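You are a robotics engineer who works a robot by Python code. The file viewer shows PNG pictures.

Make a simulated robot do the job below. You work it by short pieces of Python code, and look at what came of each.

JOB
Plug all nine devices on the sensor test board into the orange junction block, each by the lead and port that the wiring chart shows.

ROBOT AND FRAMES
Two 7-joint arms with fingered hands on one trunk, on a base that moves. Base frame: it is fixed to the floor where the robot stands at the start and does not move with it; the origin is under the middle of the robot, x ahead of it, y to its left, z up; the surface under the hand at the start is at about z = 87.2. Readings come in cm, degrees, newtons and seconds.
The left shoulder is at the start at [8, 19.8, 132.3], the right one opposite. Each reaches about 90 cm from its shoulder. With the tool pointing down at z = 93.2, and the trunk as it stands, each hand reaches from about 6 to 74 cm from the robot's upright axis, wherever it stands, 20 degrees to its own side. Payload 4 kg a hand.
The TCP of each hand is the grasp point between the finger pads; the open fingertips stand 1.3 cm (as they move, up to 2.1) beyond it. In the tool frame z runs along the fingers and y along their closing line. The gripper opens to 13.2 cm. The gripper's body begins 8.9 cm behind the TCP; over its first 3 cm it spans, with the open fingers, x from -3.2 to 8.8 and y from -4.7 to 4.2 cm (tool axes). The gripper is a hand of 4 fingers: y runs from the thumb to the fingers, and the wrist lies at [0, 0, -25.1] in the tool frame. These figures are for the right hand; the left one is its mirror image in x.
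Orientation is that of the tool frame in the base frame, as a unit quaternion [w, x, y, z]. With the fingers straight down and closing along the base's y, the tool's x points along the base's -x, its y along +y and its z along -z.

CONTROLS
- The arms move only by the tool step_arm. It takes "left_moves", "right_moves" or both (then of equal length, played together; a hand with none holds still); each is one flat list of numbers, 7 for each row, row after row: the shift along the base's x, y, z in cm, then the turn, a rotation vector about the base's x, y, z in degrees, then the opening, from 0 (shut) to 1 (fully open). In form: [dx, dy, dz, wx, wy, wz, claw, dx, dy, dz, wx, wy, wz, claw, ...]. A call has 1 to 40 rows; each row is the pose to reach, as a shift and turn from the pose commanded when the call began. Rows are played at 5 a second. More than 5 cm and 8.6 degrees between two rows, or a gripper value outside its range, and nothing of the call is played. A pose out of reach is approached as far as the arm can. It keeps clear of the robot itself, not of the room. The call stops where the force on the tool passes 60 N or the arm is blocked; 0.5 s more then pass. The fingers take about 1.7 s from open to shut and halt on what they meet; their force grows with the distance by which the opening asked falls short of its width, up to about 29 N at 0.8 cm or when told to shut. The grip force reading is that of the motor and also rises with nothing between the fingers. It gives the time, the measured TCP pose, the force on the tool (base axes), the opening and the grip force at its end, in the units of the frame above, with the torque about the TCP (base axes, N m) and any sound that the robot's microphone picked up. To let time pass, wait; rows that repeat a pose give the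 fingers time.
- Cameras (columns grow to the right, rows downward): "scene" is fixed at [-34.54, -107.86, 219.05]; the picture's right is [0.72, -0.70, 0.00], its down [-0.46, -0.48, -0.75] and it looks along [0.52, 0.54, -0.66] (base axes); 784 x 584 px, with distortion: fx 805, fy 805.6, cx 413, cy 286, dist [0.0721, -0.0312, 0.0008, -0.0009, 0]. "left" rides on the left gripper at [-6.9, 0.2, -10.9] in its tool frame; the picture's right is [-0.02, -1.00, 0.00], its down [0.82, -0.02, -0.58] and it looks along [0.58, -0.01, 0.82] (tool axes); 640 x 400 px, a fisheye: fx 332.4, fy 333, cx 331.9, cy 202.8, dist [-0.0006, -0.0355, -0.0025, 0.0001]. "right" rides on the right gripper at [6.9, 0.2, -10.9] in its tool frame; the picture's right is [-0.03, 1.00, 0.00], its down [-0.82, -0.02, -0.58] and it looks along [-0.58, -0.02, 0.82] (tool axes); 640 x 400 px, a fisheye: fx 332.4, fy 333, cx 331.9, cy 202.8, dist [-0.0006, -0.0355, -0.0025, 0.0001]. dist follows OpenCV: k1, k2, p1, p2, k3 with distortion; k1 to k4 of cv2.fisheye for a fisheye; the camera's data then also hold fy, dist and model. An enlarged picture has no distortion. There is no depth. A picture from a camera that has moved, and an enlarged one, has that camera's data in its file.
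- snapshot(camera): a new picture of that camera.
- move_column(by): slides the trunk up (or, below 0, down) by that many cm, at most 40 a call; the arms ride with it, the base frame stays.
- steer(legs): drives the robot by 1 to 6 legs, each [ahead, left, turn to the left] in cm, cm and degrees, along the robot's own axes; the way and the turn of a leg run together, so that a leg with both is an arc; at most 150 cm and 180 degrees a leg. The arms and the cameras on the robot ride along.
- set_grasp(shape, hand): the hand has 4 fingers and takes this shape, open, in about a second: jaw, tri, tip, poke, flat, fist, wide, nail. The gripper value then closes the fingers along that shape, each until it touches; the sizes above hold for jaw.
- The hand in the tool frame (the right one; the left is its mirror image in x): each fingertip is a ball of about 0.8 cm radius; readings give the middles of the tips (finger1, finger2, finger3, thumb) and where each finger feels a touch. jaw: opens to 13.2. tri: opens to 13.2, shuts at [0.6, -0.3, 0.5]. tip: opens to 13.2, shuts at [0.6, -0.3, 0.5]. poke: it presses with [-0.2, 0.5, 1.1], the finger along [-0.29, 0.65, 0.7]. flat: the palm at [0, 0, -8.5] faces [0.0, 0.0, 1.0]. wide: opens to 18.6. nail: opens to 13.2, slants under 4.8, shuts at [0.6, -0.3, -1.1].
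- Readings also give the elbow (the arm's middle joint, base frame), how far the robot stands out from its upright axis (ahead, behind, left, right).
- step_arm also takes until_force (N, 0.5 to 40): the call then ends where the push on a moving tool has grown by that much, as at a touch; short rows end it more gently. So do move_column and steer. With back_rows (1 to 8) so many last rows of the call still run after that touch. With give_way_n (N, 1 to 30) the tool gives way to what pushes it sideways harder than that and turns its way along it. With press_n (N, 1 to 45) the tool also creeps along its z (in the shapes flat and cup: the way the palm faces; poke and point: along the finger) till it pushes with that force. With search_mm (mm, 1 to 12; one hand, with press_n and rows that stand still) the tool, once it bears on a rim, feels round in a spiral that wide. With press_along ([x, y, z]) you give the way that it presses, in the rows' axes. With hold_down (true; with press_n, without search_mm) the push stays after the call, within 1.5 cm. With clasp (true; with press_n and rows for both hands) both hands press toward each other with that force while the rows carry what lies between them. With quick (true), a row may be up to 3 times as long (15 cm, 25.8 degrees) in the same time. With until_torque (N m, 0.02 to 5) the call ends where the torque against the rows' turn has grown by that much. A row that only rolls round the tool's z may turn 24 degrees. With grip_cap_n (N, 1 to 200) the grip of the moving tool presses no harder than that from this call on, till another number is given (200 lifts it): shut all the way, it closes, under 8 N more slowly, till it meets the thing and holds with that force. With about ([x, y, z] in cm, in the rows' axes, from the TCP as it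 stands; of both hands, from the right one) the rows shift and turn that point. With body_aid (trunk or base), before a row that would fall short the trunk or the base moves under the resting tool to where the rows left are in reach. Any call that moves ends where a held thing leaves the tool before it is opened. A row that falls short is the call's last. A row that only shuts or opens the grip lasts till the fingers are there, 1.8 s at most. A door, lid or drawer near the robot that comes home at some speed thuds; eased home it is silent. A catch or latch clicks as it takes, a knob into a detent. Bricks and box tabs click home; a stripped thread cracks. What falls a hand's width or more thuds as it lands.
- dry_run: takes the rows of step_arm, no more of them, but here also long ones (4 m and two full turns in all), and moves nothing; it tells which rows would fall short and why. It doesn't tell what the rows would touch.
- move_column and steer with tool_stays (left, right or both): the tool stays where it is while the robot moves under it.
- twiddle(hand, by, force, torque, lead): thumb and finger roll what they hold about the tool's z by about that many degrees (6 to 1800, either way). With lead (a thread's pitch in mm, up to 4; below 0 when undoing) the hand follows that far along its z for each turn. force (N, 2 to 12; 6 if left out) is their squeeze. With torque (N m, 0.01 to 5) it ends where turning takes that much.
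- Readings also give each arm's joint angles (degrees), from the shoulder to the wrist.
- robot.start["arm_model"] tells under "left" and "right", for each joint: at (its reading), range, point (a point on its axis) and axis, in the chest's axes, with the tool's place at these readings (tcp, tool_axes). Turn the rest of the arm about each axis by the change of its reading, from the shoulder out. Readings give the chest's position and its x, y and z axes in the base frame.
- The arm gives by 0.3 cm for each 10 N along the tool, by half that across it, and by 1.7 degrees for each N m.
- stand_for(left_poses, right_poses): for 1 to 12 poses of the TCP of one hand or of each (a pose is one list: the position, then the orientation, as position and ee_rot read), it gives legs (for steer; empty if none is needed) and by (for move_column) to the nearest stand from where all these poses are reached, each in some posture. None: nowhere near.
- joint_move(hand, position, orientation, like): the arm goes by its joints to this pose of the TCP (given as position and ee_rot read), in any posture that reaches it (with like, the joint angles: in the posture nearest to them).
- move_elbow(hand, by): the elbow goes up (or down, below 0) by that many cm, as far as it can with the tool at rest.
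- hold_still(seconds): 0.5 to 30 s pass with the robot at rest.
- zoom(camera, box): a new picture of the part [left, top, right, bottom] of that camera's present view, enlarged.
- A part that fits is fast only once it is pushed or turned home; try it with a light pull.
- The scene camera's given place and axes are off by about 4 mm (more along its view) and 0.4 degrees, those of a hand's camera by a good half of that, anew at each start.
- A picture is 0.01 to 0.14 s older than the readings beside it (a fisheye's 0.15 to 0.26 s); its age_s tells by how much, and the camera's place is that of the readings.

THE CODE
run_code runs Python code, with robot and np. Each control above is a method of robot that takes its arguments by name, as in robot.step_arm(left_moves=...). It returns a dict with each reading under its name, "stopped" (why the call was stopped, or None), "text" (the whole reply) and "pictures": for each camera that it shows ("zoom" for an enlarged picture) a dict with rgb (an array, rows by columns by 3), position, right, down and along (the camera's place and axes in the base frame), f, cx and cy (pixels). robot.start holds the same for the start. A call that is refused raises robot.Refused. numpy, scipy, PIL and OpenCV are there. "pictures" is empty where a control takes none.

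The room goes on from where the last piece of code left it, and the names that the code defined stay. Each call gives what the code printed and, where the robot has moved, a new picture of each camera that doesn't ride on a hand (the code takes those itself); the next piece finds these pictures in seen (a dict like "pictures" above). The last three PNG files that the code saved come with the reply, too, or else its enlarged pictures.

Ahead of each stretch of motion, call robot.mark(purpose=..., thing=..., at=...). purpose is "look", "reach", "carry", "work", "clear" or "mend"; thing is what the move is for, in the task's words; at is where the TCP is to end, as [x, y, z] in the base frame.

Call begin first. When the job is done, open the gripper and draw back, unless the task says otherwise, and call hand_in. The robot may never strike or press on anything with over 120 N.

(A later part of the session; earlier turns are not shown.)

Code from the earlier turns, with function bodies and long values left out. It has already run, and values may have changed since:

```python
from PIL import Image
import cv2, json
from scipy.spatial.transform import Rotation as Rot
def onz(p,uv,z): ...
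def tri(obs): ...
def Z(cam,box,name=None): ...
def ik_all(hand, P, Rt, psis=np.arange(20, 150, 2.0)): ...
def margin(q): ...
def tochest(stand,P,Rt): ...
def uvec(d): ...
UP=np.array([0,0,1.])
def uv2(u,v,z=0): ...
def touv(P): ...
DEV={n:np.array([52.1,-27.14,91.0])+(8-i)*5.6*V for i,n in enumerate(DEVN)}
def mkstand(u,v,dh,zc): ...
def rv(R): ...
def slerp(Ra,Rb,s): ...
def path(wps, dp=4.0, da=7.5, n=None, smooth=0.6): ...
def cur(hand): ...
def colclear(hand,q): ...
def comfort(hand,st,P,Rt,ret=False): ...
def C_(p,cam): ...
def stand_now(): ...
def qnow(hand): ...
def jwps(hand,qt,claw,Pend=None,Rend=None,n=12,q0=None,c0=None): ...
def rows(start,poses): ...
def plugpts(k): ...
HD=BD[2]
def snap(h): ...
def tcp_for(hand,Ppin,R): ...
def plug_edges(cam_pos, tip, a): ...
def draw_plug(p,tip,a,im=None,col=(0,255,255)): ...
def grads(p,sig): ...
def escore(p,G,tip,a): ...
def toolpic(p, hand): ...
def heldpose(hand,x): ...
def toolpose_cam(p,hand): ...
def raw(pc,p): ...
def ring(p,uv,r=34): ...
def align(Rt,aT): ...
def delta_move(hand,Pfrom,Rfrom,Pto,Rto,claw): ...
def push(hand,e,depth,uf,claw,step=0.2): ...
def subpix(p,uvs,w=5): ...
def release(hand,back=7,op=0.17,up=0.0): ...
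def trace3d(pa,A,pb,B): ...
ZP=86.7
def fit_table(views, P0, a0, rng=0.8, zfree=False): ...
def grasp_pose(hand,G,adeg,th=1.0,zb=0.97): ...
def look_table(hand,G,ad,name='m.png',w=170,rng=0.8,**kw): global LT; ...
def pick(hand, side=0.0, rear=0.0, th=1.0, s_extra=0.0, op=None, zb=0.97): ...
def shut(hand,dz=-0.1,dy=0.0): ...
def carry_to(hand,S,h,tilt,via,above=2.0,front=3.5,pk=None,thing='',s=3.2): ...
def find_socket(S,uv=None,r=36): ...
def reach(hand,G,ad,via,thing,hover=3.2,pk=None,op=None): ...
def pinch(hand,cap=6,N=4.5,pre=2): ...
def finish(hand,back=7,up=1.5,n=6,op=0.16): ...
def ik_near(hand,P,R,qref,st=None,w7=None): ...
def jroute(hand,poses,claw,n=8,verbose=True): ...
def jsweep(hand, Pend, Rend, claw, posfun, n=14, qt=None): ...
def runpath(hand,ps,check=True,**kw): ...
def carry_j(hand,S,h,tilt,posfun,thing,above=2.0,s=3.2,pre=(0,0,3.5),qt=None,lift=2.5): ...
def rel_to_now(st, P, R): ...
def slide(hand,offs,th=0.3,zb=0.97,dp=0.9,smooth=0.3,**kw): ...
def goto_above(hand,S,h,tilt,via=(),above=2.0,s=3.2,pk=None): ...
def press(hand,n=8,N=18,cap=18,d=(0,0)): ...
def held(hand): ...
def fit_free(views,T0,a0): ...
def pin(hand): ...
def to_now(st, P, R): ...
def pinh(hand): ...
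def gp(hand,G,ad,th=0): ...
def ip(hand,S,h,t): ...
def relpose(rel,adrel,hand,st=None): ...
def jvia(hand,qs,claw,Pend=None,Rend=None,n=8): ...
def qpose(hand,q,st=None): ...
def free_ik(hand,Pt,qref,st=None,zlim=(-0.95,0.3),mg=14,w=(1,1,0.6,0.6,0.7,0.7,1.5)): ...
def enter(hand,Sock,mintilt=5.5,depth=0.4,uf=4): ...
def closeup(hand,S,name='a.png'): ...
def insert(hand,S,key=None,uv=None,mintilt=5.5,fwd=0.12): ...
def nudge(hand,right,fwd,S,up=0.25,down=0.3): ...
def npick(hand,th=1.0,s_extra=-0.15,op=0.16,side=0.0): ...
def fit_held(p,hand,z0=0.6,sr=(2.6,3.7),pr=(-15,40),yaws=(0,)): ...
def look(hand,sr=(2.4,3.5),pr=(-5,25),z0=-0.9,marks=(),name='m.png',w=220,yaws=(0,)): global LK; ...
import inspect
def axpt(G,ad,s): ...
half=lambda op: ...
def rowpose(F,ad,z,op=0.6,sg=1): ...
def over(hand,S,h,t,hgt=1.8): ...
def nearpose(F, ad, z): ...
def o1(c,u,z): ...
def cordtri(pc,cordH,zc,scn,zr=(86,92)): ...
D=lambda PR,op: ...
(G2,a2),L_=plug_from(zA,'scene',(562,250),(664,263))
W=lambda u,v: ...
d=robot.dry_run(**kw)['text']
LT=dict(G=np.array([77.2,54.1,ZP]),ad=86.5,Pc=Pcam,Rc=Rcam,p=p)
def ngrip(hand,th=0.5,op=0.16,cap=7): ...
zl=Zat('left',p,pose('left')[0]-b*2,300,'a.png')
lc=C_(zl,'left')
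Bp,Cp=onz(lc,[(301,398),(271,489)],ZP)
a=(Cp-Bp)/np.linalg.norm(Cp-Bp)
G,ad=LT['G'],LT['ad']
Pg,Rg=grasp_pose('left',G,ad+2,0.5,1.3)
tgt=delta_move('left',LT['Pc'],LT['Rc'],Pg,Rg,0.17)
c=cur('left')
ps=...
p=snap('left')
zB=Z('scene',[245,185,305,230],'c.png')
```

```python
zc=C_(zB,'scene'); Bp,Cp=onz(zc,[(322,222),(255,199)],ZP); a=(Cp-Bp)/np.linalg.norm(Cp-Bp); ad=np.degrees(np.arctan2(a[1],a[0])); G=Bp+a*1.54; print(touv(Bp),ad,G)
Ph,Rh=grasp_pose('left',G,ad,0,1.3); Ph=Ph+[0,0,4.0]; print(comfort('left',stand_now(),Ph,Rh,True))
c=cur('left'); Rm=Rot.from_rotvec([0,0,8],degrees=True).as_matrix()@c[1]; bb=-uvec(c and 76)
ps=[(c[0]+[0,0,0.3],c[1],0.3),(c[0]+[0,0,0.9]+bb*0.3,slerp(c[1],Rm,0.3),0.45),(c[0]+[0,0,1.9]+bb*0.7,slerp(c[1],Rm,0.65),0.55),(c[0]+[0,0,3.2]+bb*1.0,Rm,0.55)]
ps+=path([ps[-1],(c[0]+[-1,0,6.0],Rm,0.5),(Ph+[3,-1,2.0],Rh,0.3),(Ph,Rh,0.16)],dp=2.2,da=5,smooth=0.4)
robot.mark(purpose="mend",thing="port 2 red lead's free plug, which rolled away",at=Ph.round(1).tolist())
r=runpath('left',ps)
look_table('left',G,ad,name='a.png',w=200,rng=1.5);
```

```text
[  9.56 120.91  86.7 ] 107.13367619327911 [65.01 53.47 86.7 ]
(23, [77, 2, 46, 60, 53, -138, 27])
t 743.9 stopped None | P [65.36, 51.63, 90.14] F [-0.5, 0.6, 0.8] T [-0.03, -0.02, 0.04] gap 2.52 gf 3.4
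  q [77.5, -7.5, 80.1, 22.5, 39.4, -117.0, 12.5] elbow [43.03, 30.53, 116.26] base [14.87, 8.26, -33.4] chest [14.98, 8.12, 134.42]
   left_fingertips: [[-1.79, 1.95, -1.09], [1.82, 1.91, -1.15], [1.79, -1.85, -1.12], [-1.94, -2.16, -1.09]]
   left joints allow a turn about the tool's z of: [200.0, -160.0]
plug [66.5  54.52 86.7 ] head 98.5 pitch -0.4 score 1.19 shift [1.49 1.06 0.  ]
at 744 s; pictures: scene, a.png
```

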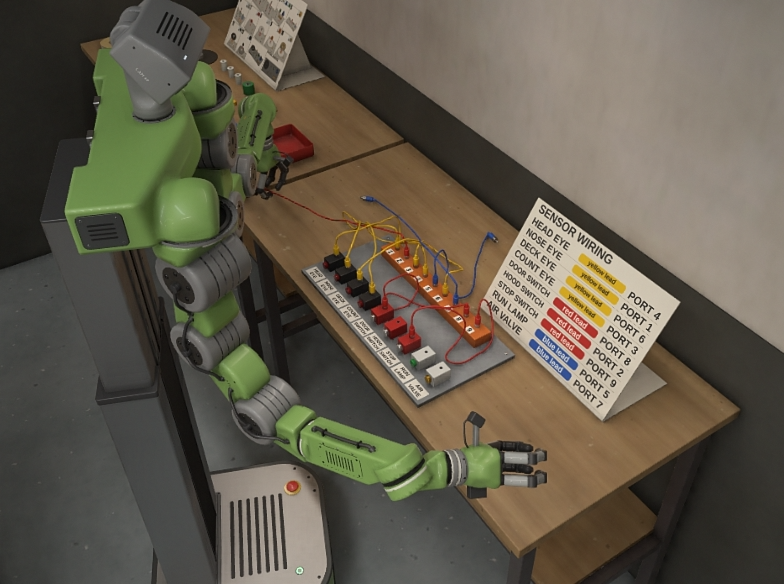

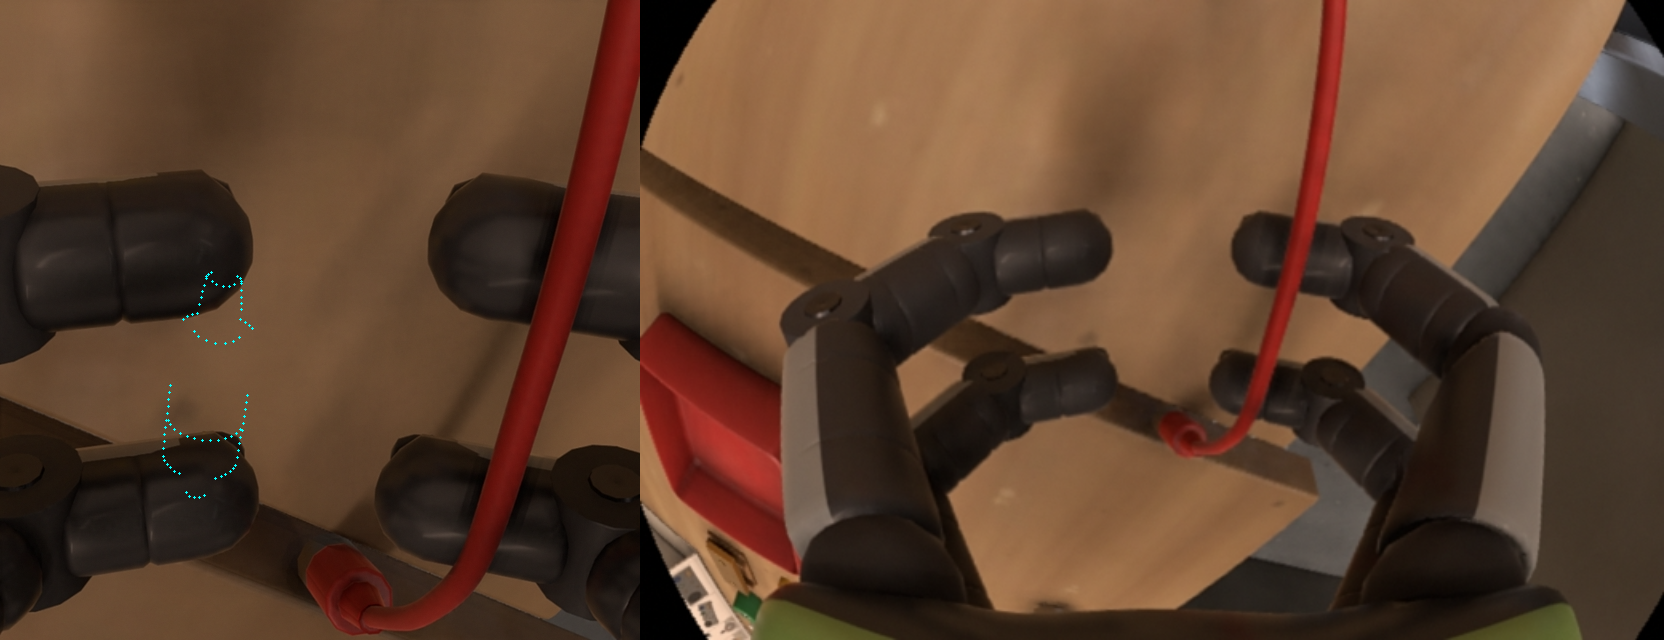

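```python
res=[]
for u in (-32,-28,-25):
    for v in range(68,104,4):
        for dh in (-45,-35,-25,-15):
            for zc in (124,129,134):
                st=mkstand(u,v,dh,zc); s2=comfort('left',st,*gp('left',uv2(46,117),HD+50))
                if s2<10: continue
                s=comfort('left',st,*ip('left',DEV['HOOD'],0,0.5)); s3=comfort('left',st,*gp('left',uv2(48,115),HD-30)); s4=comfort('left',st,*gp('left',G2,a2)); s5=comfort('left',st,*gp('left',uv2(9,123),HD+110))
                res.append((min(s,s2),s,s2,s3,s4,s5,u,v,dh,zc))
for x in sorted(res,reverse=True)[:25]: print(x)
zA=Z('scene',[240,150,440,300],'b.png')
```

```text
(27, 27, 30, 31, 17, -1, -25, 76, -45, 124)
(27, 27, 30, 20, 20, -1, -25, 76, -45, 129)
(27, 27, 30, -1, 25, -1, -28, 76, -45, 124)
(25, 25, 32, 33, 12, -5, -28, 92, -45, 124)
(25, 25, 31, 25, 24, -11, -32, 92, -45, 124)
(24, 25, 24, -1, 26, -1, -25, 76, -45, 134)
(23, 23, 27, 29, 6, 0, -25, 92, -45, 124)
(23, 23, 27, 15, 22, -1, -25, 72, -45, 124)
(23, 23, 27, -1, 27, -1, -32, 88, -45, 129)
(23, 23, 25, -1, 32, -9, -32, 88, -35, 129)
(22, 22, 38, 40, 17, -5, -28, 92, -45, 129)
(22, 22, 30, 13, 25, 3, -25, 72, -25, 124)
(22, 22, 28, 22, 26, -7, -32, 92, -45, 129)
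(22, 22, 26, 15, 26, -18, -32, 88, -35, 124)
(22, 22, 25, 25, 22, 6, -25, 72, -35, 124)
(22, 22, 24, -1, 26, 6, -25, 72, -35, 129)
(21, 23, 21, -1, 26, -1, -25, 72, -45, 129)
(21, 21, 37, 32, 26, 7, -28, 88, -45, 134)
(21, 21, 35, 20, 26, -6, -32, 88, -45, 124)
(21, 21, 33, 36, 9, 0, -25, 92, -45, 129)
(21, 21, 33, 30, 23, -23, -32, 100, -45, 124)
(21, 21, 29, -1, 26, 3, -28, 76, -35, 124)
(20, 20, 39, 34, 17, -1, -28, 88, -45, 129)
(20, 20, 36, 34, 21, -12, -28, 88, -35, 129)
(20, 20, 35, 25, 26, -24, -32, 92, -35, 124)
at 744 s; pictures: b.png
```

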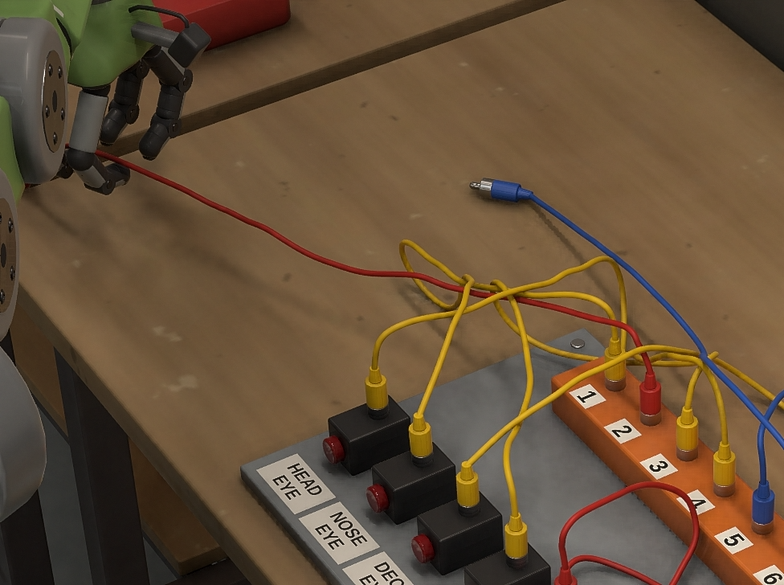

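```python
res=[]
for u in (-30,-27,-25):
    for v in range(64,100,4):
        for dh in (-45,-35,-25):
            for zc in (124,129,134):
                st=mkstand(u,v,dh,zc); s2=comfort('left',st,*gp('left',uv2(53,112),HD+35))
                if s2<10: continue
                s=comfort('left',st,*ip('left',DEV['HOOD'],0,0.5),True); s3=comfort('left',st,*gp('left',uv2(46,108),HD+35)); s4=comfort('left',st,*gp('left',G2,a2))
                res.append((min(s[0],s2),s,s2,s3,s4,u,v,dh,zc))
for x in sorted(res,key=lambda x:-x[0])[:20]: print(x)
zc=C_(zA,'scene'); print('back edge',[touv(x).round(1)[:2].tolist() for x in onz(zc,[(668,0),(730,52),(784,95)],86.0)])
p=snap('left'); pc=C_(p,'left'); Image.fromarray(cv2.resize(p['rgb'],(1280,800),interpolation=cv2.INTER_CUBIC)).save('a.png')
```

```text
(24, (24, [-51, -9, 66, 28, -49, -118, -134]), 33, 27, 8, -27, 92, -45, 124)
(23, (23, [-54, -8, 65, 27, -46, -122, -132]), 33, 26, 6, -25, 92, -45, 124)
(22, (22, [-51, -3, 49, 34, -49, -118, -130]), 29, 33, 16, -27, 92, -45, 129)
(21, (21, [-54, -2, 48, 34, -46, -122, -128]), 33, 33, 9, -25, 92, -45, 129)
(19, (19, [-47, 3, 54, 27, -53, -112, -137]), 22, 31, 17, -30, 96, -45, 124)
(19, (19, [-52, -17, 68, 25, -48, -119, -126]), 21, 34, 17, -27, 88, -45, 129)
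(19, (19, [-59, -7, 61, 22, -51, -115, -128]), 20, 36, 17, -27, 88, -35, 129)
(19, (19, [-59, 1, 56, 27, -51, -115, -136]), 26, 29, 15, -27, 92, -35, 124)
(19, (19, [-55, -8, 50, 30, -44, -123, -119]), 22, 39, 18, -25, 88, -45, 134)
(19, (19, [-61, 1, 56, 27, -49, -118, -134]), 33, 27, 8, -25, 92, -35, 124)
(18, (18, [-51, 5, 38, 30, -48, -118, -122]), 19, 40, 24, -27, 92, -45, 134)
(18, (18, [-51, 4, 53, 27, -49, -118, -134]), 30, 27, 8, -27, 96, -45, 124)
(18, (18, [-57, -29, 49, 76, -45, -128, -140]), 27, 28, 11, -25, 80, -45, 124)
(18, (18, [-57, -18, 26, 83, -44, -128, -136]), 24, 34, 17, -25, 80, -45, 129)
(18, (19, [-62, 2, 40, 30, -47, -118, -122]), 18, 40, 23, -25, 88, -35, 134)
(18, (18, [-53, 5, 52, 27, -47, -121, -132]), 33, 26, 6, -25, 96, -45, 124)
(17, (17, [-52, -22, 75, 31, -48, -119, -133]), 29, 28, 10, -27, 88, -45, 124)
(17, (17, [-59, -12, 68, 28, -51, -115, -136]), 28, 30, 15, -27, 88, -35, 124)
(17, (17, [-55, -16, 68, 24, -44, -123, -123]), 36, 33, 11, -25, 88, -45, 129)
(17, (17, [-62, -7, 60, 22, -48, -119, -126]), 28, 33, 16, -25, 88, -35, 129)
back edge [[58.1, 122.5], [58.0, 113.7], [58.1, 106.5]]
at 744 s; pictures: a.png
```

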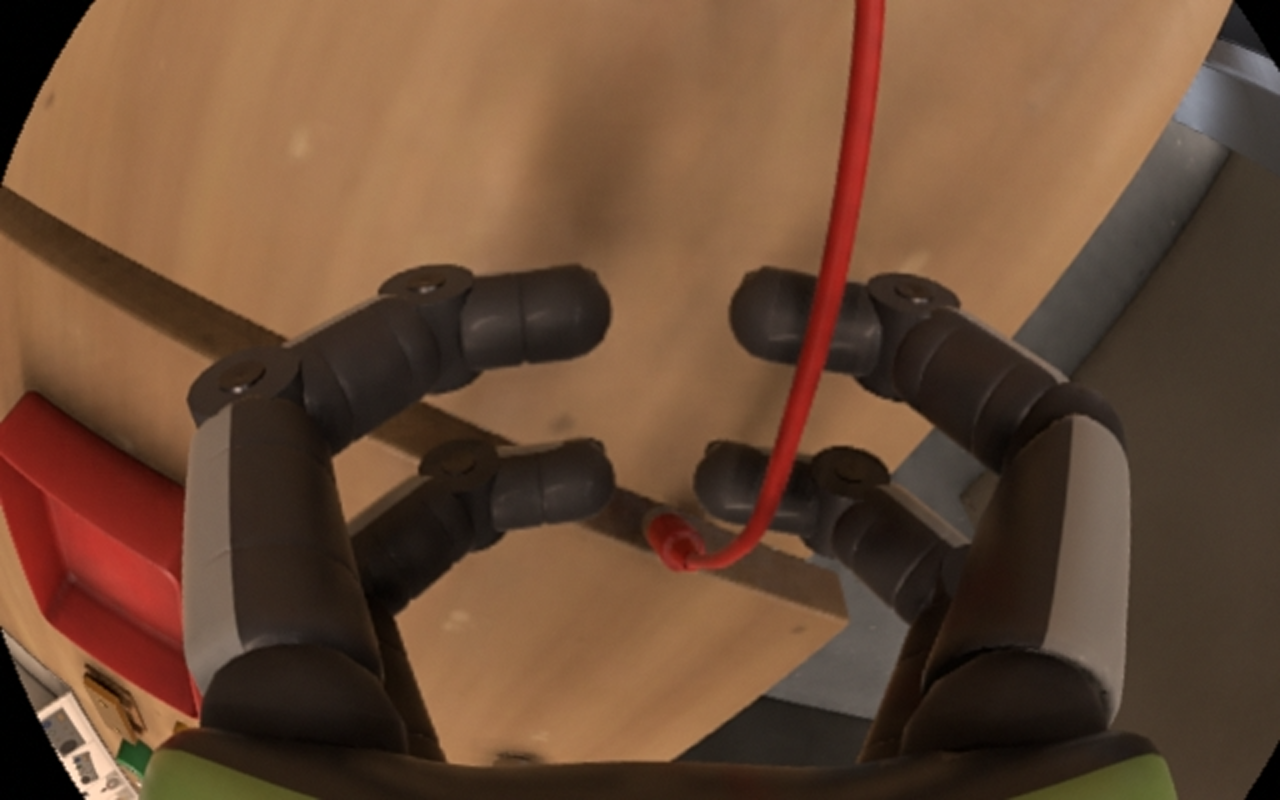

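```python
Pcam,Rcam=toolpose_cam(p,'left')
for z in (86.5,87.2,88): print(z,touv(o1(pc,(342,279),z)).round(1))
print([touv(o1(pc,u,z)).round(1).tolist() for u,z in (((435,3),92),((414,160),92.2),((388,240),92.2))])
Gt=uv2(7.8,125.0); Gt=np.array([Gt[0],Gt[1],ZP]); Pg,Rg=grasp_pose('left',Gt,HD+114,0,1.3); print(touv(Pg),touv(Pcam))
tgt=delta_move('left',Pcam,Rcam,Pg+[0,0,1.2],Rg,0.45); c=cur('left')
robot.mark(purpose="mend",thing="port 2 red lead's cord near its plug",at=tgt[0].round(1).tolist())
ps=path([c,(c[0]*0.5+tgt[0]*0.5,slerp(c[1],tgt[1],0.5),0.42),tgt],dp=0.8,da=3,smooth=0.2)
r=runpath('left',ps)
p=snap('left'); Image.fromarray(cv2.resize(p['rgb'],(1280,800),interpolation=cv2.INTER_CUBIC)).save('a.png'); zA=Z('scene',[235,155,335,230],'b.png')
```

```text
86.5 [  4.4 128.1  86.5]
87.2 [  4.8 127.5  87.2]
88 [  5.3 126.7  88. ]
[[10.7, 112.8, 92.0], [8.6, 117.1, 92.2], [7.4, 120.1, 92.2]]
[  8.53 123.36  86.15] [  9.77 120.39  90.17]
t 746.3 stopped None | P [64.75, 54.86, 87.4] F [0.2, -0.2, 0.4] T [0.0, -0.04, 0.02] gap 5.76 gf 0.1
  q [80.8, -0.6, 70.6, 21.8, 36.5, -111.9, 2.6] elbow [43.84, 32.51, 115.2] base [14.87, 8.26, -33.4] chest [14.98, 7.98, 134.46]
   left_fingertips: [[-1.74, 3.71, -0.41], [1.8, 3.73, -0.44], [1.89, -3.73, -0.44], [-1.94, -3.59, -0.36]]
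   left joints allow a turn about the tool's z of: [180.0, -170.0]
at 746 s; pictures: scene, a.png, b.png
```

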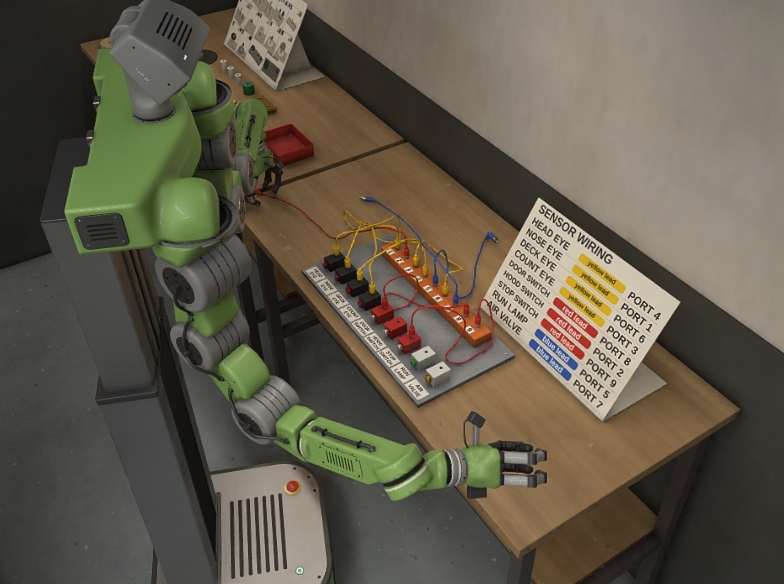

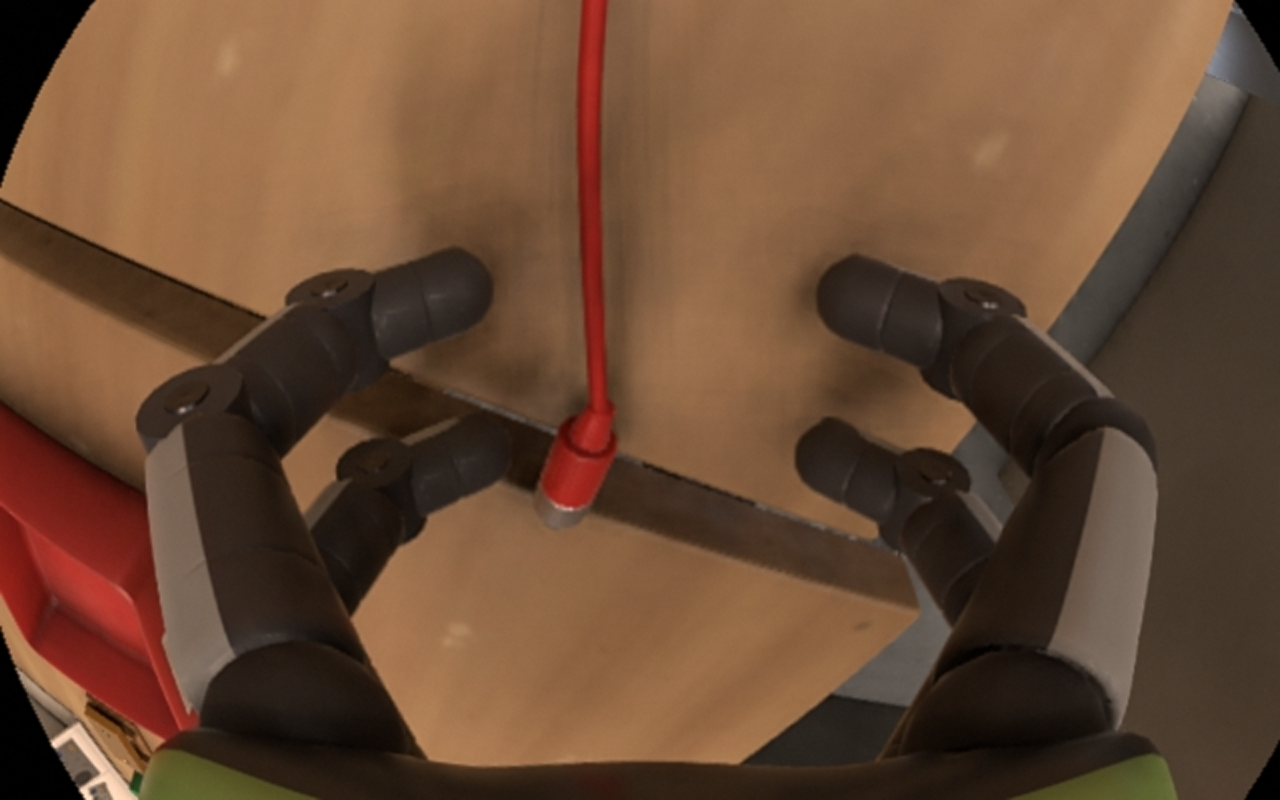

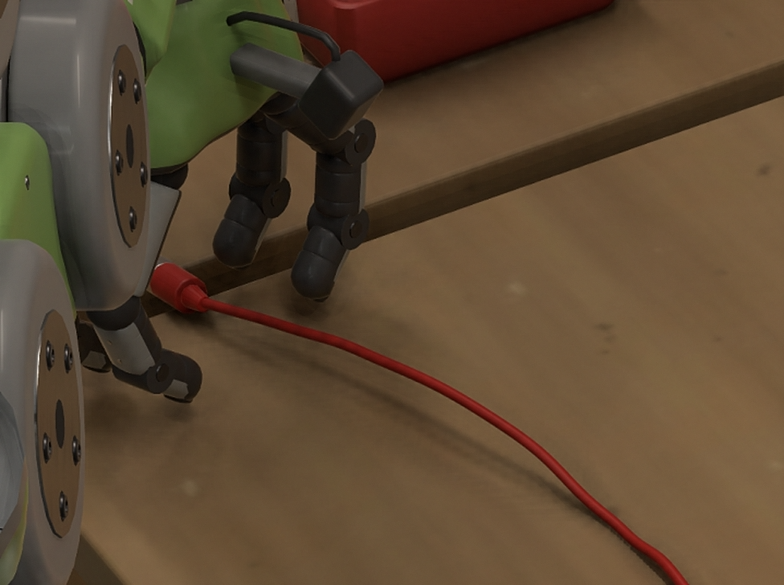

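```python
pc=C_(p,'left'); Bp,Cp=onz(pc,[(301,204),(279,256)],ZP); a=(Cp-Bp)/np.linalg.norm(Cp-Bp); ad=np.degrees(np.arctan2(a[1],a[0])); G=Bp+a*1.54; print(touv(Bp),touv(Cp),np.linalg.norm(Cp-Bp),ad,G)
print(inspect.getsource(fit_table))
look_table('left',G,ad,name='a.png',w=130,rng=0.6); print(touv(LT['G']),touv(LT['Pc']))
print('tri boot',touv(np.array(tri([pc,C_(zA,'scene')],[(301,204),(203,302)])[0]) ) if True else '')
```

```text
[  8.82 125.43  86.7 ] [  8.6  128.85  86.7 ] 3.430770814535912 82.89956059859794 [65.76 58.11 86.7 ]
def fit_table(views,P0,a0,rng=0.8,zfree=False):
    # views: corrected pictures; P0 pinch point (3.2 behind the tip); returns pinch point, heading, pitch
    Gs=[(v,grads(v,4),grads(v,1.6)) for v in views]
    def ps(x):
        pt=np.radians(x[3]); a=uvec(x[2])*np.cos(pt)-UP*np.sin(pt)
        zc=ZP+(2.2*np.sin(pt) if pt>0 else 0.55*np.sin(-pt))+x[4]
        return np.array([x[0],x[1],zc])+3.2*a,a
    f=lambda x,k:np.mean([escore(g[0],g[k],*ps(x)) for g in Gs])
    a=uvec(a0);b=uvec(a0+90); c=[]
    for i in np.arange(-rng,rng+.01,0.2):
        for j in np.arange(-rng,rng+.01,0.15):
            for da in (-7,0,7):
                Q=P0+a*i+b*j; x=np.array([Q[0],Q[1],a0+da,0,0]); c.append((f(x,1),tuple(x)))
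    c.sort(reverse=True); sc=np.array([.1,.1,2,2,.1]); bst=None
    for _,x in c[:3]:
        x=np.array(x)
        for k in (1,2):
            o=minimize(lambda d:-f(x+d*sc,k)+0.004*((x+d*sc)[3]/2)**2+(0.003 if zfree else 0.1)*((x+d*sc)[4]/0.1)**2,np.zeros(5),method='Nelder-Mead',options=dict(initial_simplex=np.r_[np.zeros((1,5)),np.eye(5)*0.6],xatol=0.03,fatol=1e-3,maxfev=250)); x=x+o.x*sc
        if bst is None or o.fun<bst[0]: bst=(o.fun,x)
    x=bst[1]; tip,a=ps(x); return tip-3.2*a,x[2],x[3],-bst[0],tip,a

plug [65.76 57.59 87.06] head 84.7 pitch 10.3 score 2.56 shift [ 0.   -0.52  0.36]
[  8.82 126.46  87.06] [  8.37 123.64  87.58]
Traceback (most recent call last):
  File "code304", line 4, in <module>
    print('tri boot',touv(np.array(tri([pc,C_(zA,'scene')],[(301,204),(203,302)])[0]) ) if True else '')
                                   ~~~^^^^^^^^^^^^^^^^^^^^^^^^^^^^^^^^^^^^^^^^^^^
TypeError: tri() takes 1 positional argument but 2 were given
at 746 s; pictures: a.png
```

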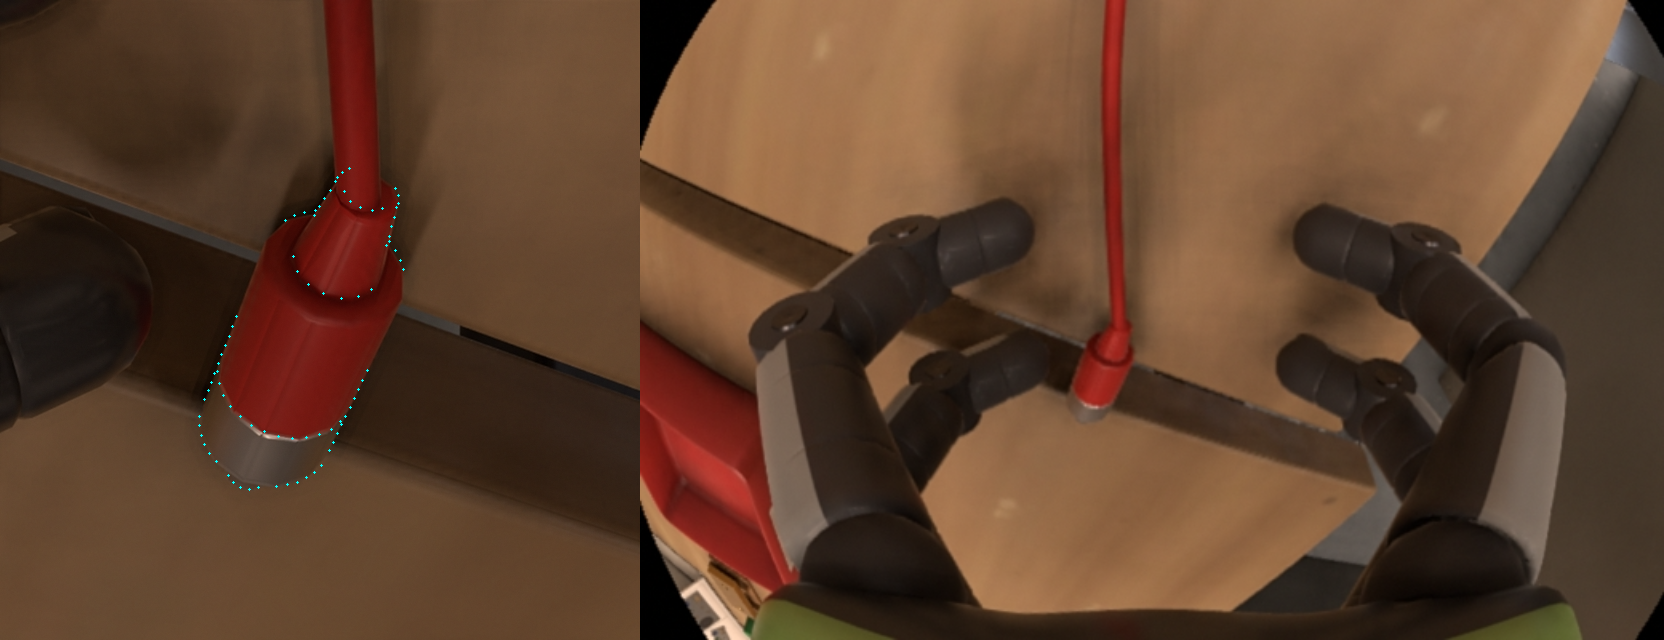

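```python
zs=Z('scene',[245,183,275,205]); zsc=C_(zs,'scene')
Gf,af,pf,sc,tip,a=fit_table([LT['lc']],LT['G']*[1,1,0]+[0,0.4,ZP],LT['ad'],0.4,zfree=True); print(touv(Gf),af,pf,sc,touv(tip))
print(tri([(pc,(301,204)),(C_(zA,'scene'),(203,302))]))
# slide the fitted plug along the hand camera's ray down to the height that resting on both edges gives
cam=np.array(LT['lc']['position']); Gs=cam+(LT['G']-cam)*(cam[2]-86.73)/(cam[2]-LT['G'][2]); print(Gs,touv(Gs))
pt=np.radians(10.3); a3=uvec(LT['ad'])*np.cos(pt)-UP*np.sin(pt)
Image.fromarray(np.hstack([cv2.resize(draw_plug(zsc,Gs+3.2*a3,a3),(856,640)),draw_plug(LT['lc'],Gs+3.2*a3,a3)])).save('a.png')
```

```text
[  8.79 126.57  86.93] 84.63506402518523 9.818587863197939 2.6153523335549393 [  8.49 129.71  86.38]
(array([65.61, 56.13, 87.36]), [0.02, 0.02])
[65.74 57.86 86.73] [  8.75 126.72  86.73]
at 746 s; pictures: a.png
```

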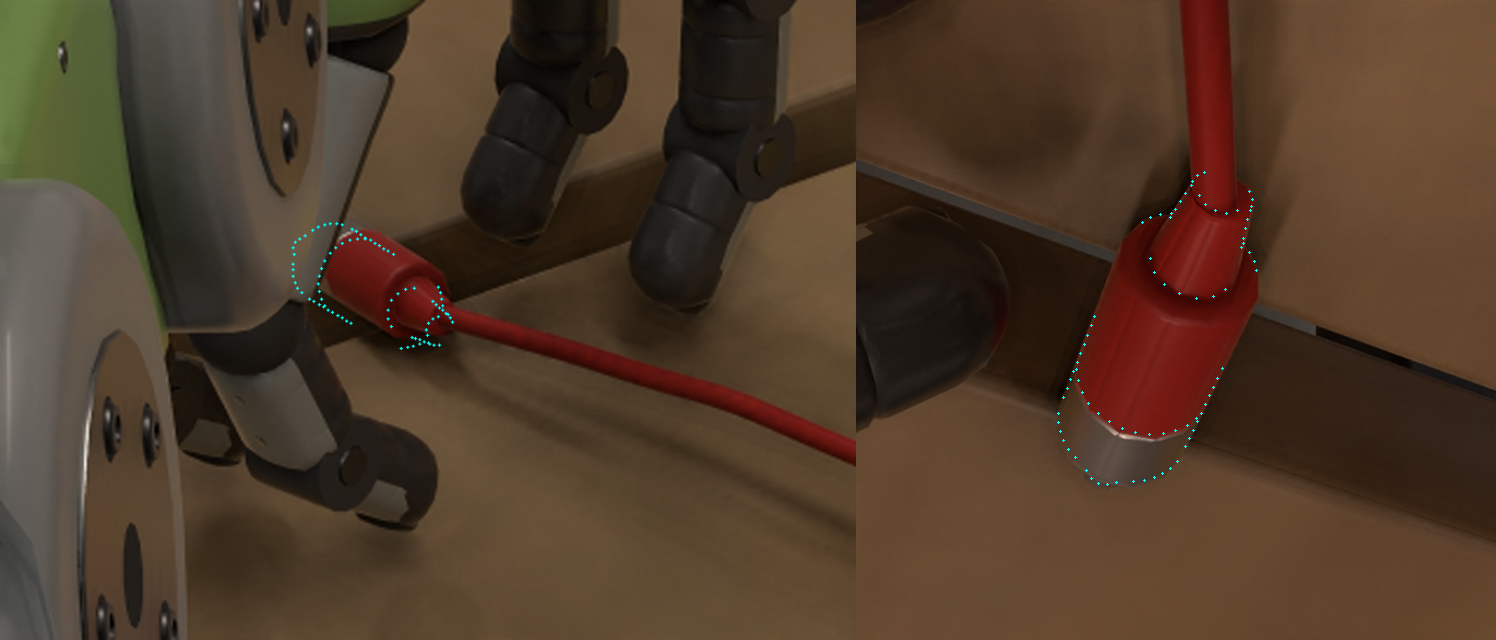

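```python
G=np.array([65.75,57.72,ZP]); ad=84.7; Pg,Rg=grasp_pose('left',G+uvec(ad)*0.1,ad,-1.0,1.5)
tgt=delta_move('left',LT['Pc'],LT['Rc'],Pg,Rg,0.2); c=cur('left')
robot.mark(purpose="reach",thing="port 2 red lead's free plug for the HOOD SWITCH",at=tgt[0].round(1).tolist())
ps=path([c,(tgt[0]*0.85+c[0]*0.15+[0,0,0.6],slerp(c[1],tgt[1],0.85),0.38),tgt],dp=0.8,da=4,smooth=0.15)
r=runpath('left',ps+[tgt])
look_table('left',G,ad,name='a.png',w=170,rng=0.6,zfree=True); print(touv(LT['G']))
```

```text
t 748.4 stopped None | P [65.7, 56.04, 86.16] F [-0.1, 0.6, -0.2] T [-0.03, -0.01, 0.03] gap 2.92 gf 2.3
  q [81.3, 6.4, 62.3, 21.3, 36.8, -110.9, -17.4] elbow [45.15, 34.12, 114.89] base [14.87, 8.26, -33.4] chest [14.99, 8.0, 134.46]
   left_fingertips: [[-1.78, 2.17, -1.17], [1.85, 2.19, -1.11], [1.8, -2.09, -1.12], [-1.87, -2.37, -1.16]]
   left joints allow a turn about the tool's z of: [160.0, -190.0]
plug [65.93 57.63 86.8 ] head 84.3 pitch 10.0 score 2.73 shift [ 0.18 -0.09  0.1 ]
[  8.97 126.53  86.8 ]
at 748 s; pictures: scene, a.png
```

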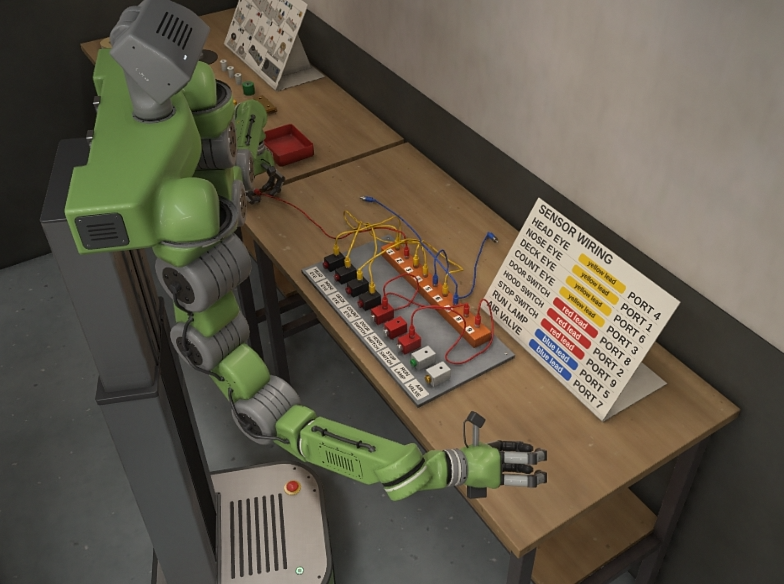

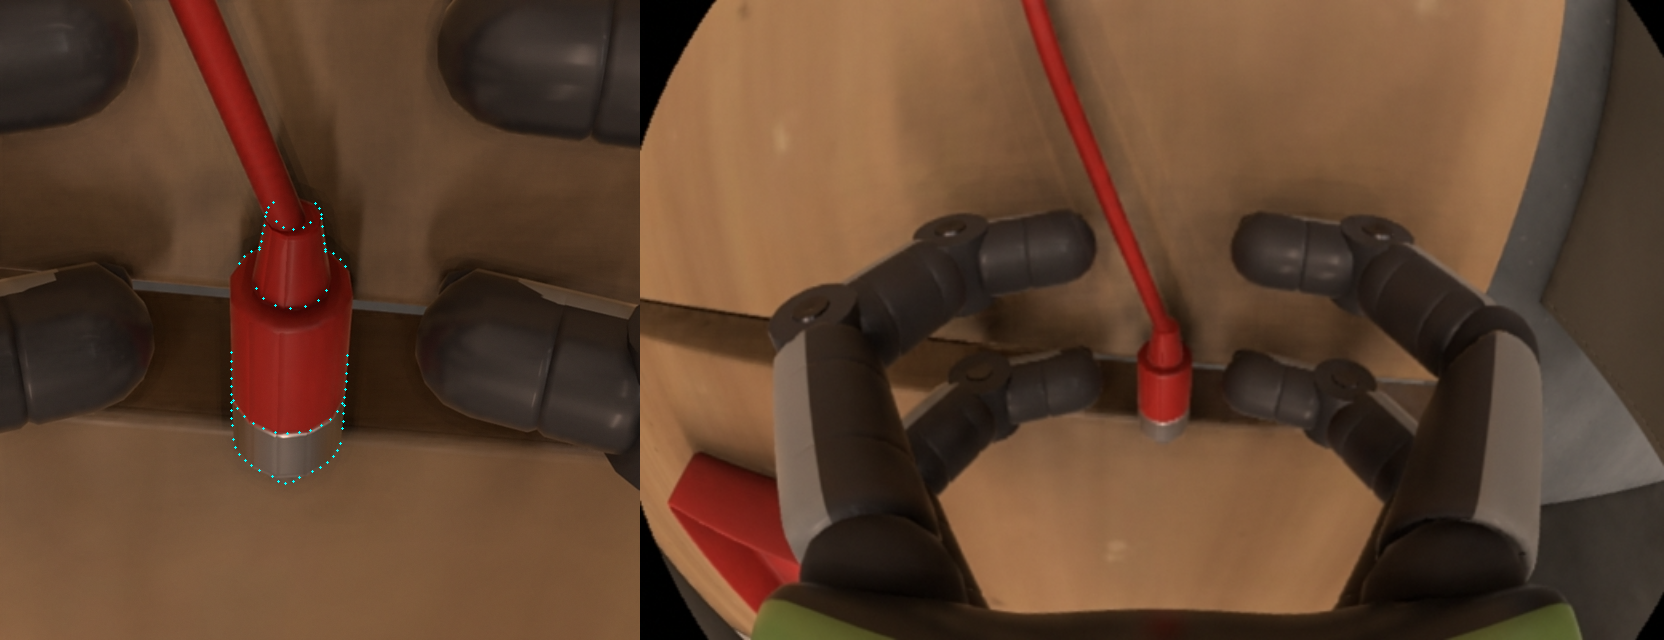

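```python
LT['G']=np.array([LT['G'][0],LT['G'][1],ZP])
npick('left',th=-0.5,s_extra=-0.25,op=0.18)
look('left',sr=(2.4,3.6),pr=(-15,20),z0=-0.95,w=200);
```

```text
t 752.0 stopped None | P [65.7, 56.2, 85.59] F [1.0, -0.2, 3.4] T [0.03, 0.02, 0.0] gap 0.5 gf 6.6
  q [81.2, 6.2, 61.4, 21.8, 35.6, -109.4, -18.0] elbow [45.11, 34.02, 114.69] base [14.87, 8.26, -33.4] chest [14.96, 7.96, 134.47]
   left_fingertips: [[-1.81, 0.63, -1.14], [1.76, 1.22, -1.25], [1.72, -1.27, -1.25], [-1.88, -0.81, -1.15]]
   left_touch: [[-1.82, 0.66, -0.33], [1.9, 0.67, -1.18], [1.87, -0.66, -1.07], -]
   left joints allow a turn about the tool's z of: [160.0, -190.0]
held s,pitch,y,yaw,z [ 3.09  3.77 -0.06  1.14 -1.01] score 2.88 | tip [66.29 60.99 86.53] axis [ 0.12  0.99 -0.07]
held s,pitch,y,yaw,z [ 3.08  3.75 -0.07  1.2  -1.02] score 2.88 | tip [66.29 60.99 86.53] axis [ 0.12  0.99 -0.07]
at 752 s; pictures: scene, m.png
```

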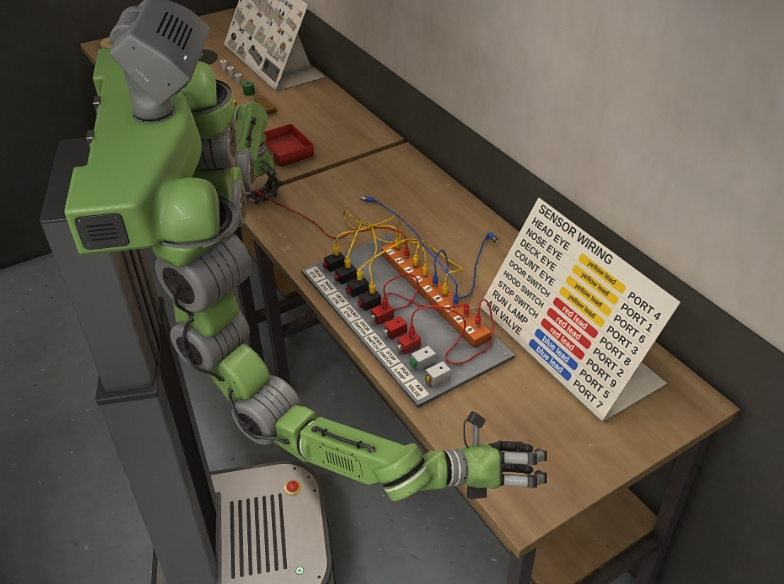

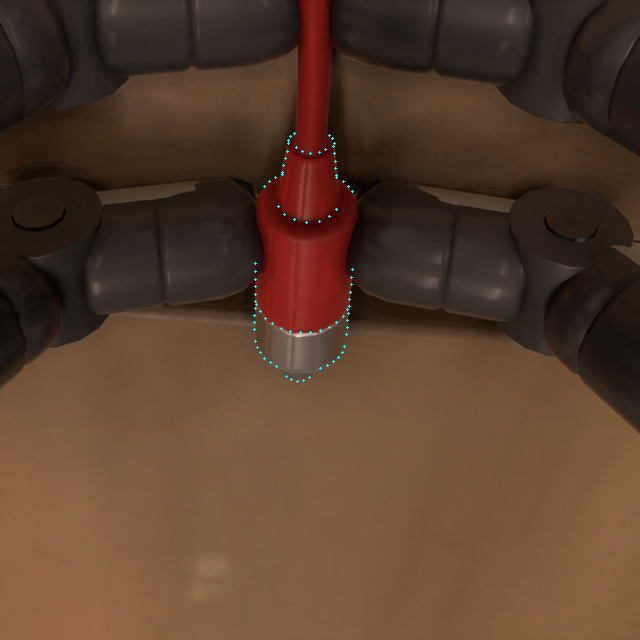

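```python
PH,RH=over('left',DEV['HOOD'],0,3.7); st=stand_now()
Q=ik_all('left',*tochest(st,PH,RH),psis=np.arange(20,150,8.0))
for q in Q: print(q.round(),round(margin(q)[0]),round(colclear('left',q),1))
qt=np.array(comfort('left',st,PH,RH,True)[1],float); print(qt)
for P,R,c in jwps('left',qt,0,PH,RH,n=12): print(touv(P).round(0),R[:,2].round(2),R[:,0].round(2))
```

```text
[-57. -53.  90.  31.  61.  94.  -7.] 5 5.2
[ -57.  -53.   90.   31.  -62.  -94. -130.] 5 5.2
[-57. -47.  71.  52.  63.  94. -15.] 19 6.2
[ -57.  -47.   71.   52.  -61.  -94. -138.] 19 6.2
[-57. -36.  47.  73.  64.  94. -23.] 30 7.0
[ -57.  -36.   47.   73.  -59.  -94. -146.] 26 7.0
[-57. -12.  -1. 105.  65.  95. -31.] 25 7.2
[ -57.  -12.   -1.  105.  -57.  -95. -154.] 18 7.2
[-57.  -1. -23. 116.  65.  95. -31.] 3 5.2
[ -57.   -1.  -23.  116.  -57.  -95. -154.] 3 5.2
[ -57.  -36.   47.   73.  -59.  -94. -146.]
[  9. 125.  86.] [ 0.   -0.01 -1.  ] [ 0.1   1.   -0.01]
[ 14. 120.  84.] [-0.07  0.1  -0.99] [0.46 0.89 0.05]
[ 18. 116.  83.] [-0.09  0.22 -0.97] [0.76 0.65 0.08]
[ 21. 110.  83.] [-0.06  0.36 -0.93] [0.95 0.32 0.06]
[ 23. 105.  83.] [ 0.02  0.48 -0.88] [ 1.   -0.05 -0.01]
[25. 99. 83.] [ 0.14  0.57 -0.81] [ 0.91 -0.39 -0.12]
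[26. 93. 84.] [ 0.3   0.62 -0.73] [ 0.71 -0.65 -0.26]
[27. 87. 85.] [ 0.48  0.61 -0.63] [ 0.45 -0.79 -0.42]
[26. 81. 87.] [ 0.65  0.54 -0.53] [ 0.18 -0.79 -0.59]
[24. 74. 89.] [ 0.81  0.42 -0.42] [-0.04 -0.67 -0.74]
[22. 68. 91.] [ 0.92  0.25 -0.3 ] [-0.17 -0.46 -0.87]
[18. 62. 94.] [ 0.98  0.04 -0.18] [-0.17 -0.21 -0.96]
[13. 57. 97.] [ 0.98 -0.19 -0.06] [-0.06  0.01 -1.  ]
at 752 s; pictures: none, as the robot has not moved
```

```python
U3=lambda u,v,z: np.array([uv2(u,v)[0],uv2(u,v)[1],z])
c=cur('left'); w0=[(c[0]+[0,0,1.5],c[1],0.0)]
Ppre=PH-uvec(HD)*3.0+UP*2.5
w=jsweep('left',Ppre,RH,0.0,[(U3(9.5,122.5,93),0.08),(U3(13,112,105),0.25),(U3(17,96,113),0.45),(U3(16,77,111),0.68),(U3(11,61,105),0.9)],n=20,qt=qt)
ps=path([c]+w0+w+[(PH,RH,0.0)],dp=3.5,da=7); d=robot.dry_run(left_moves=rows(c,ps))['text']; print(len(ps),d)
print([touv(P).round(0).tolist() for P,R,_ in ps])
```

```text
q [  81.2    6.2   61.4   21.8   35.6 -109.4  -18. ] -> [ -57.  -36.   47.   73.  -59.  -94. -146.]
Traceback (most recent call last):
  File "code309", line 5, in <module>
    ps=path([c]+w0+w+[(PH,RH,0.0)],dp=3.5,da=7); d=robot.dry_run(left_moves=rows(c,ps))['text']; print(len(ps),d)
                                                   ~~~~~~~~~~~~~^^^^^^^^^^^^^^^^^^^^^^^
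Refused: moves must be a list of 7 to 280 entries
at 752 s; pictures: none, as the robot has not moved
```

```python
print(len(ps)); ang=[np.linalg.norm(rv(b[1]@a[1].T)) for a,b in zip(w[:-1],w[1:])]; print(sum(ang),np.linalg.norm(rv(RH@c[1].T)))
# direct turn
S=[0,0.06,0.22,0.45,0.7,0.92,1]; Pv=np.array([c[0]+[0,0,1.5],U3(9.5,122.5,93),U3(13,112,105),U3(17,96,113),U3(16,77,111),U3(11,61,105),Ppre])
def viapath(R0,R1,S,Pv,n=16,rf=lambda s:s):
    return [(np.array([np.interp(s,S,Pv[:,k]) for k in range(3)]),slerp(R0,R1,rf(s)),0.0) for s in np.linspace(0,1,n+1)]
w2=viapath(c[1],RH,S,Pv)
for P,R,_ in w2[::2]:
    Q=ik_all('left',*tochest(st,P,R),psis=np.arange(20,150,8.0)); Q=Q[Q[:,5]<0]
    print(touv(P).round(0),Q[np.argmax(margin(Q))].round() if len(Q) else None)
ps2=path([c]+w2+[(PH,RH,0.0)],dp=3.5,da=7); print(len(ps2),robot.dry_run(left_moves=rows(c,ps2))['text'])
```

```text
42
249.82180074253205 114.32633520967077
[  9. 125.  87.] [  80.   11.   40.   49.   45. -125.   -8.]
[ 11. 118.  98.] [  80.   -8.   80.   35.   67. -141.   15.]
[ 14. 110. 106.] None
[ 16. 101. 110.] None
[ 17.  92. 113.] [  65.  -38.   70.  108.  102. -144.   83.]
[ 16.  83. 112.] [  47.  -53.   52.  133.   68. -103.   72.]
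[ 15.  73. 110.] [ -4. -59.  33. 141.   1. -58. 106.]
[ 12.  64. 106.] None
[10. 57. 99.] [ -63.  -31.   33.   90.  -54. -104. -150.]
28 left hand would fall short: row 17, 18, 19, 20, 21, 22, 23, 24, 25, 26, 27, 28 (row 17: the arm would meet the robot's body; short by 1.6 cm and 2.0 degrees; another posture of the arm reaches the last pose; with body_aid the robot looks for a place from which the rows are in reach)
left fingertips at the last pose, as now bent (base frame): [[55.8, -10.2, 98.6], [55.6, -9.6, 95.0], [55.1, -12.0, 95.0], [55.5, -11.6, 98.7]]
at 752 s; pictures: scene
```

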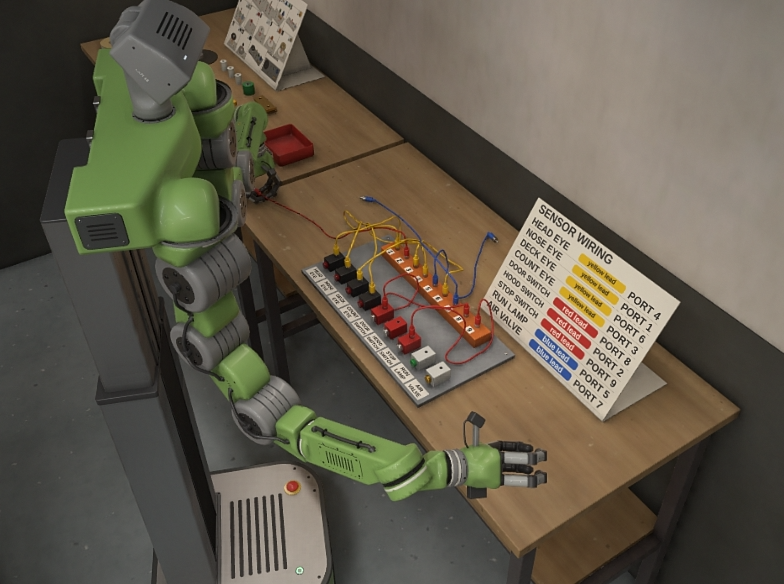

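```python
w=jsweep('left',Ppre,RH,0.0,[(U3(10.5,122.5,93),0.06),(U3(19,113,103),0.22),(U3(26,98,110),0.42),(U3(24,78,110),0.68),(U3(13,62,104.5),0.9)],n=20,qt=qt)
ps=path([c]+w0+w+[(PH,RH,0.0)],dp=3.5,da=7.7); print(len(ps)); d=robot.dry_run(left_moves=rows(c,ps))['text']; print(d)
print([touv(P).round(0).tolist() for P,R,_ in ps[::2]])
```

```text
q [  81.2    6.2   61.4   21.8   35.6 -109.4  -18. ] -> [ -57.  -36.   47.   73.  -59.  -94. -146.]
38
every row is in reach
left fingertips at the last pose, as now bent (base frame): [[55.8, -10.2, 98.6], [55.6, -9.6, 95.0], [55.1, -12.0, 95.0], [55.5, -11.6, 98.7]]
[[9.0, 125.0, 87.0], [11.0, 123.0, 92.0], [13.0, 119.0, 96.0], [16.0, 116.0, 100.0], [19.0, 113.0, 103.0], [21.0, 109.0, 105.0], [23.0, 105.0, 107.0], [25.0, 100.0, 109.0], [26.0, 96.0, 110.0], [25.0, 92.0, 110.0], [25.0, 88.0, 110.0], [25.0, 84.0, 110.0], [24.0, 79.0, 110.0], [22.0, 75.0, 109.0], [19.0, 71.0, 108.0], [16.0, 66.0, 106.0], [13.0, 62.0, 104.0], [11.0, 59.0, 101.0], [12.0, 58.0, 98.0]]
at 752 s; pictures: scene
```

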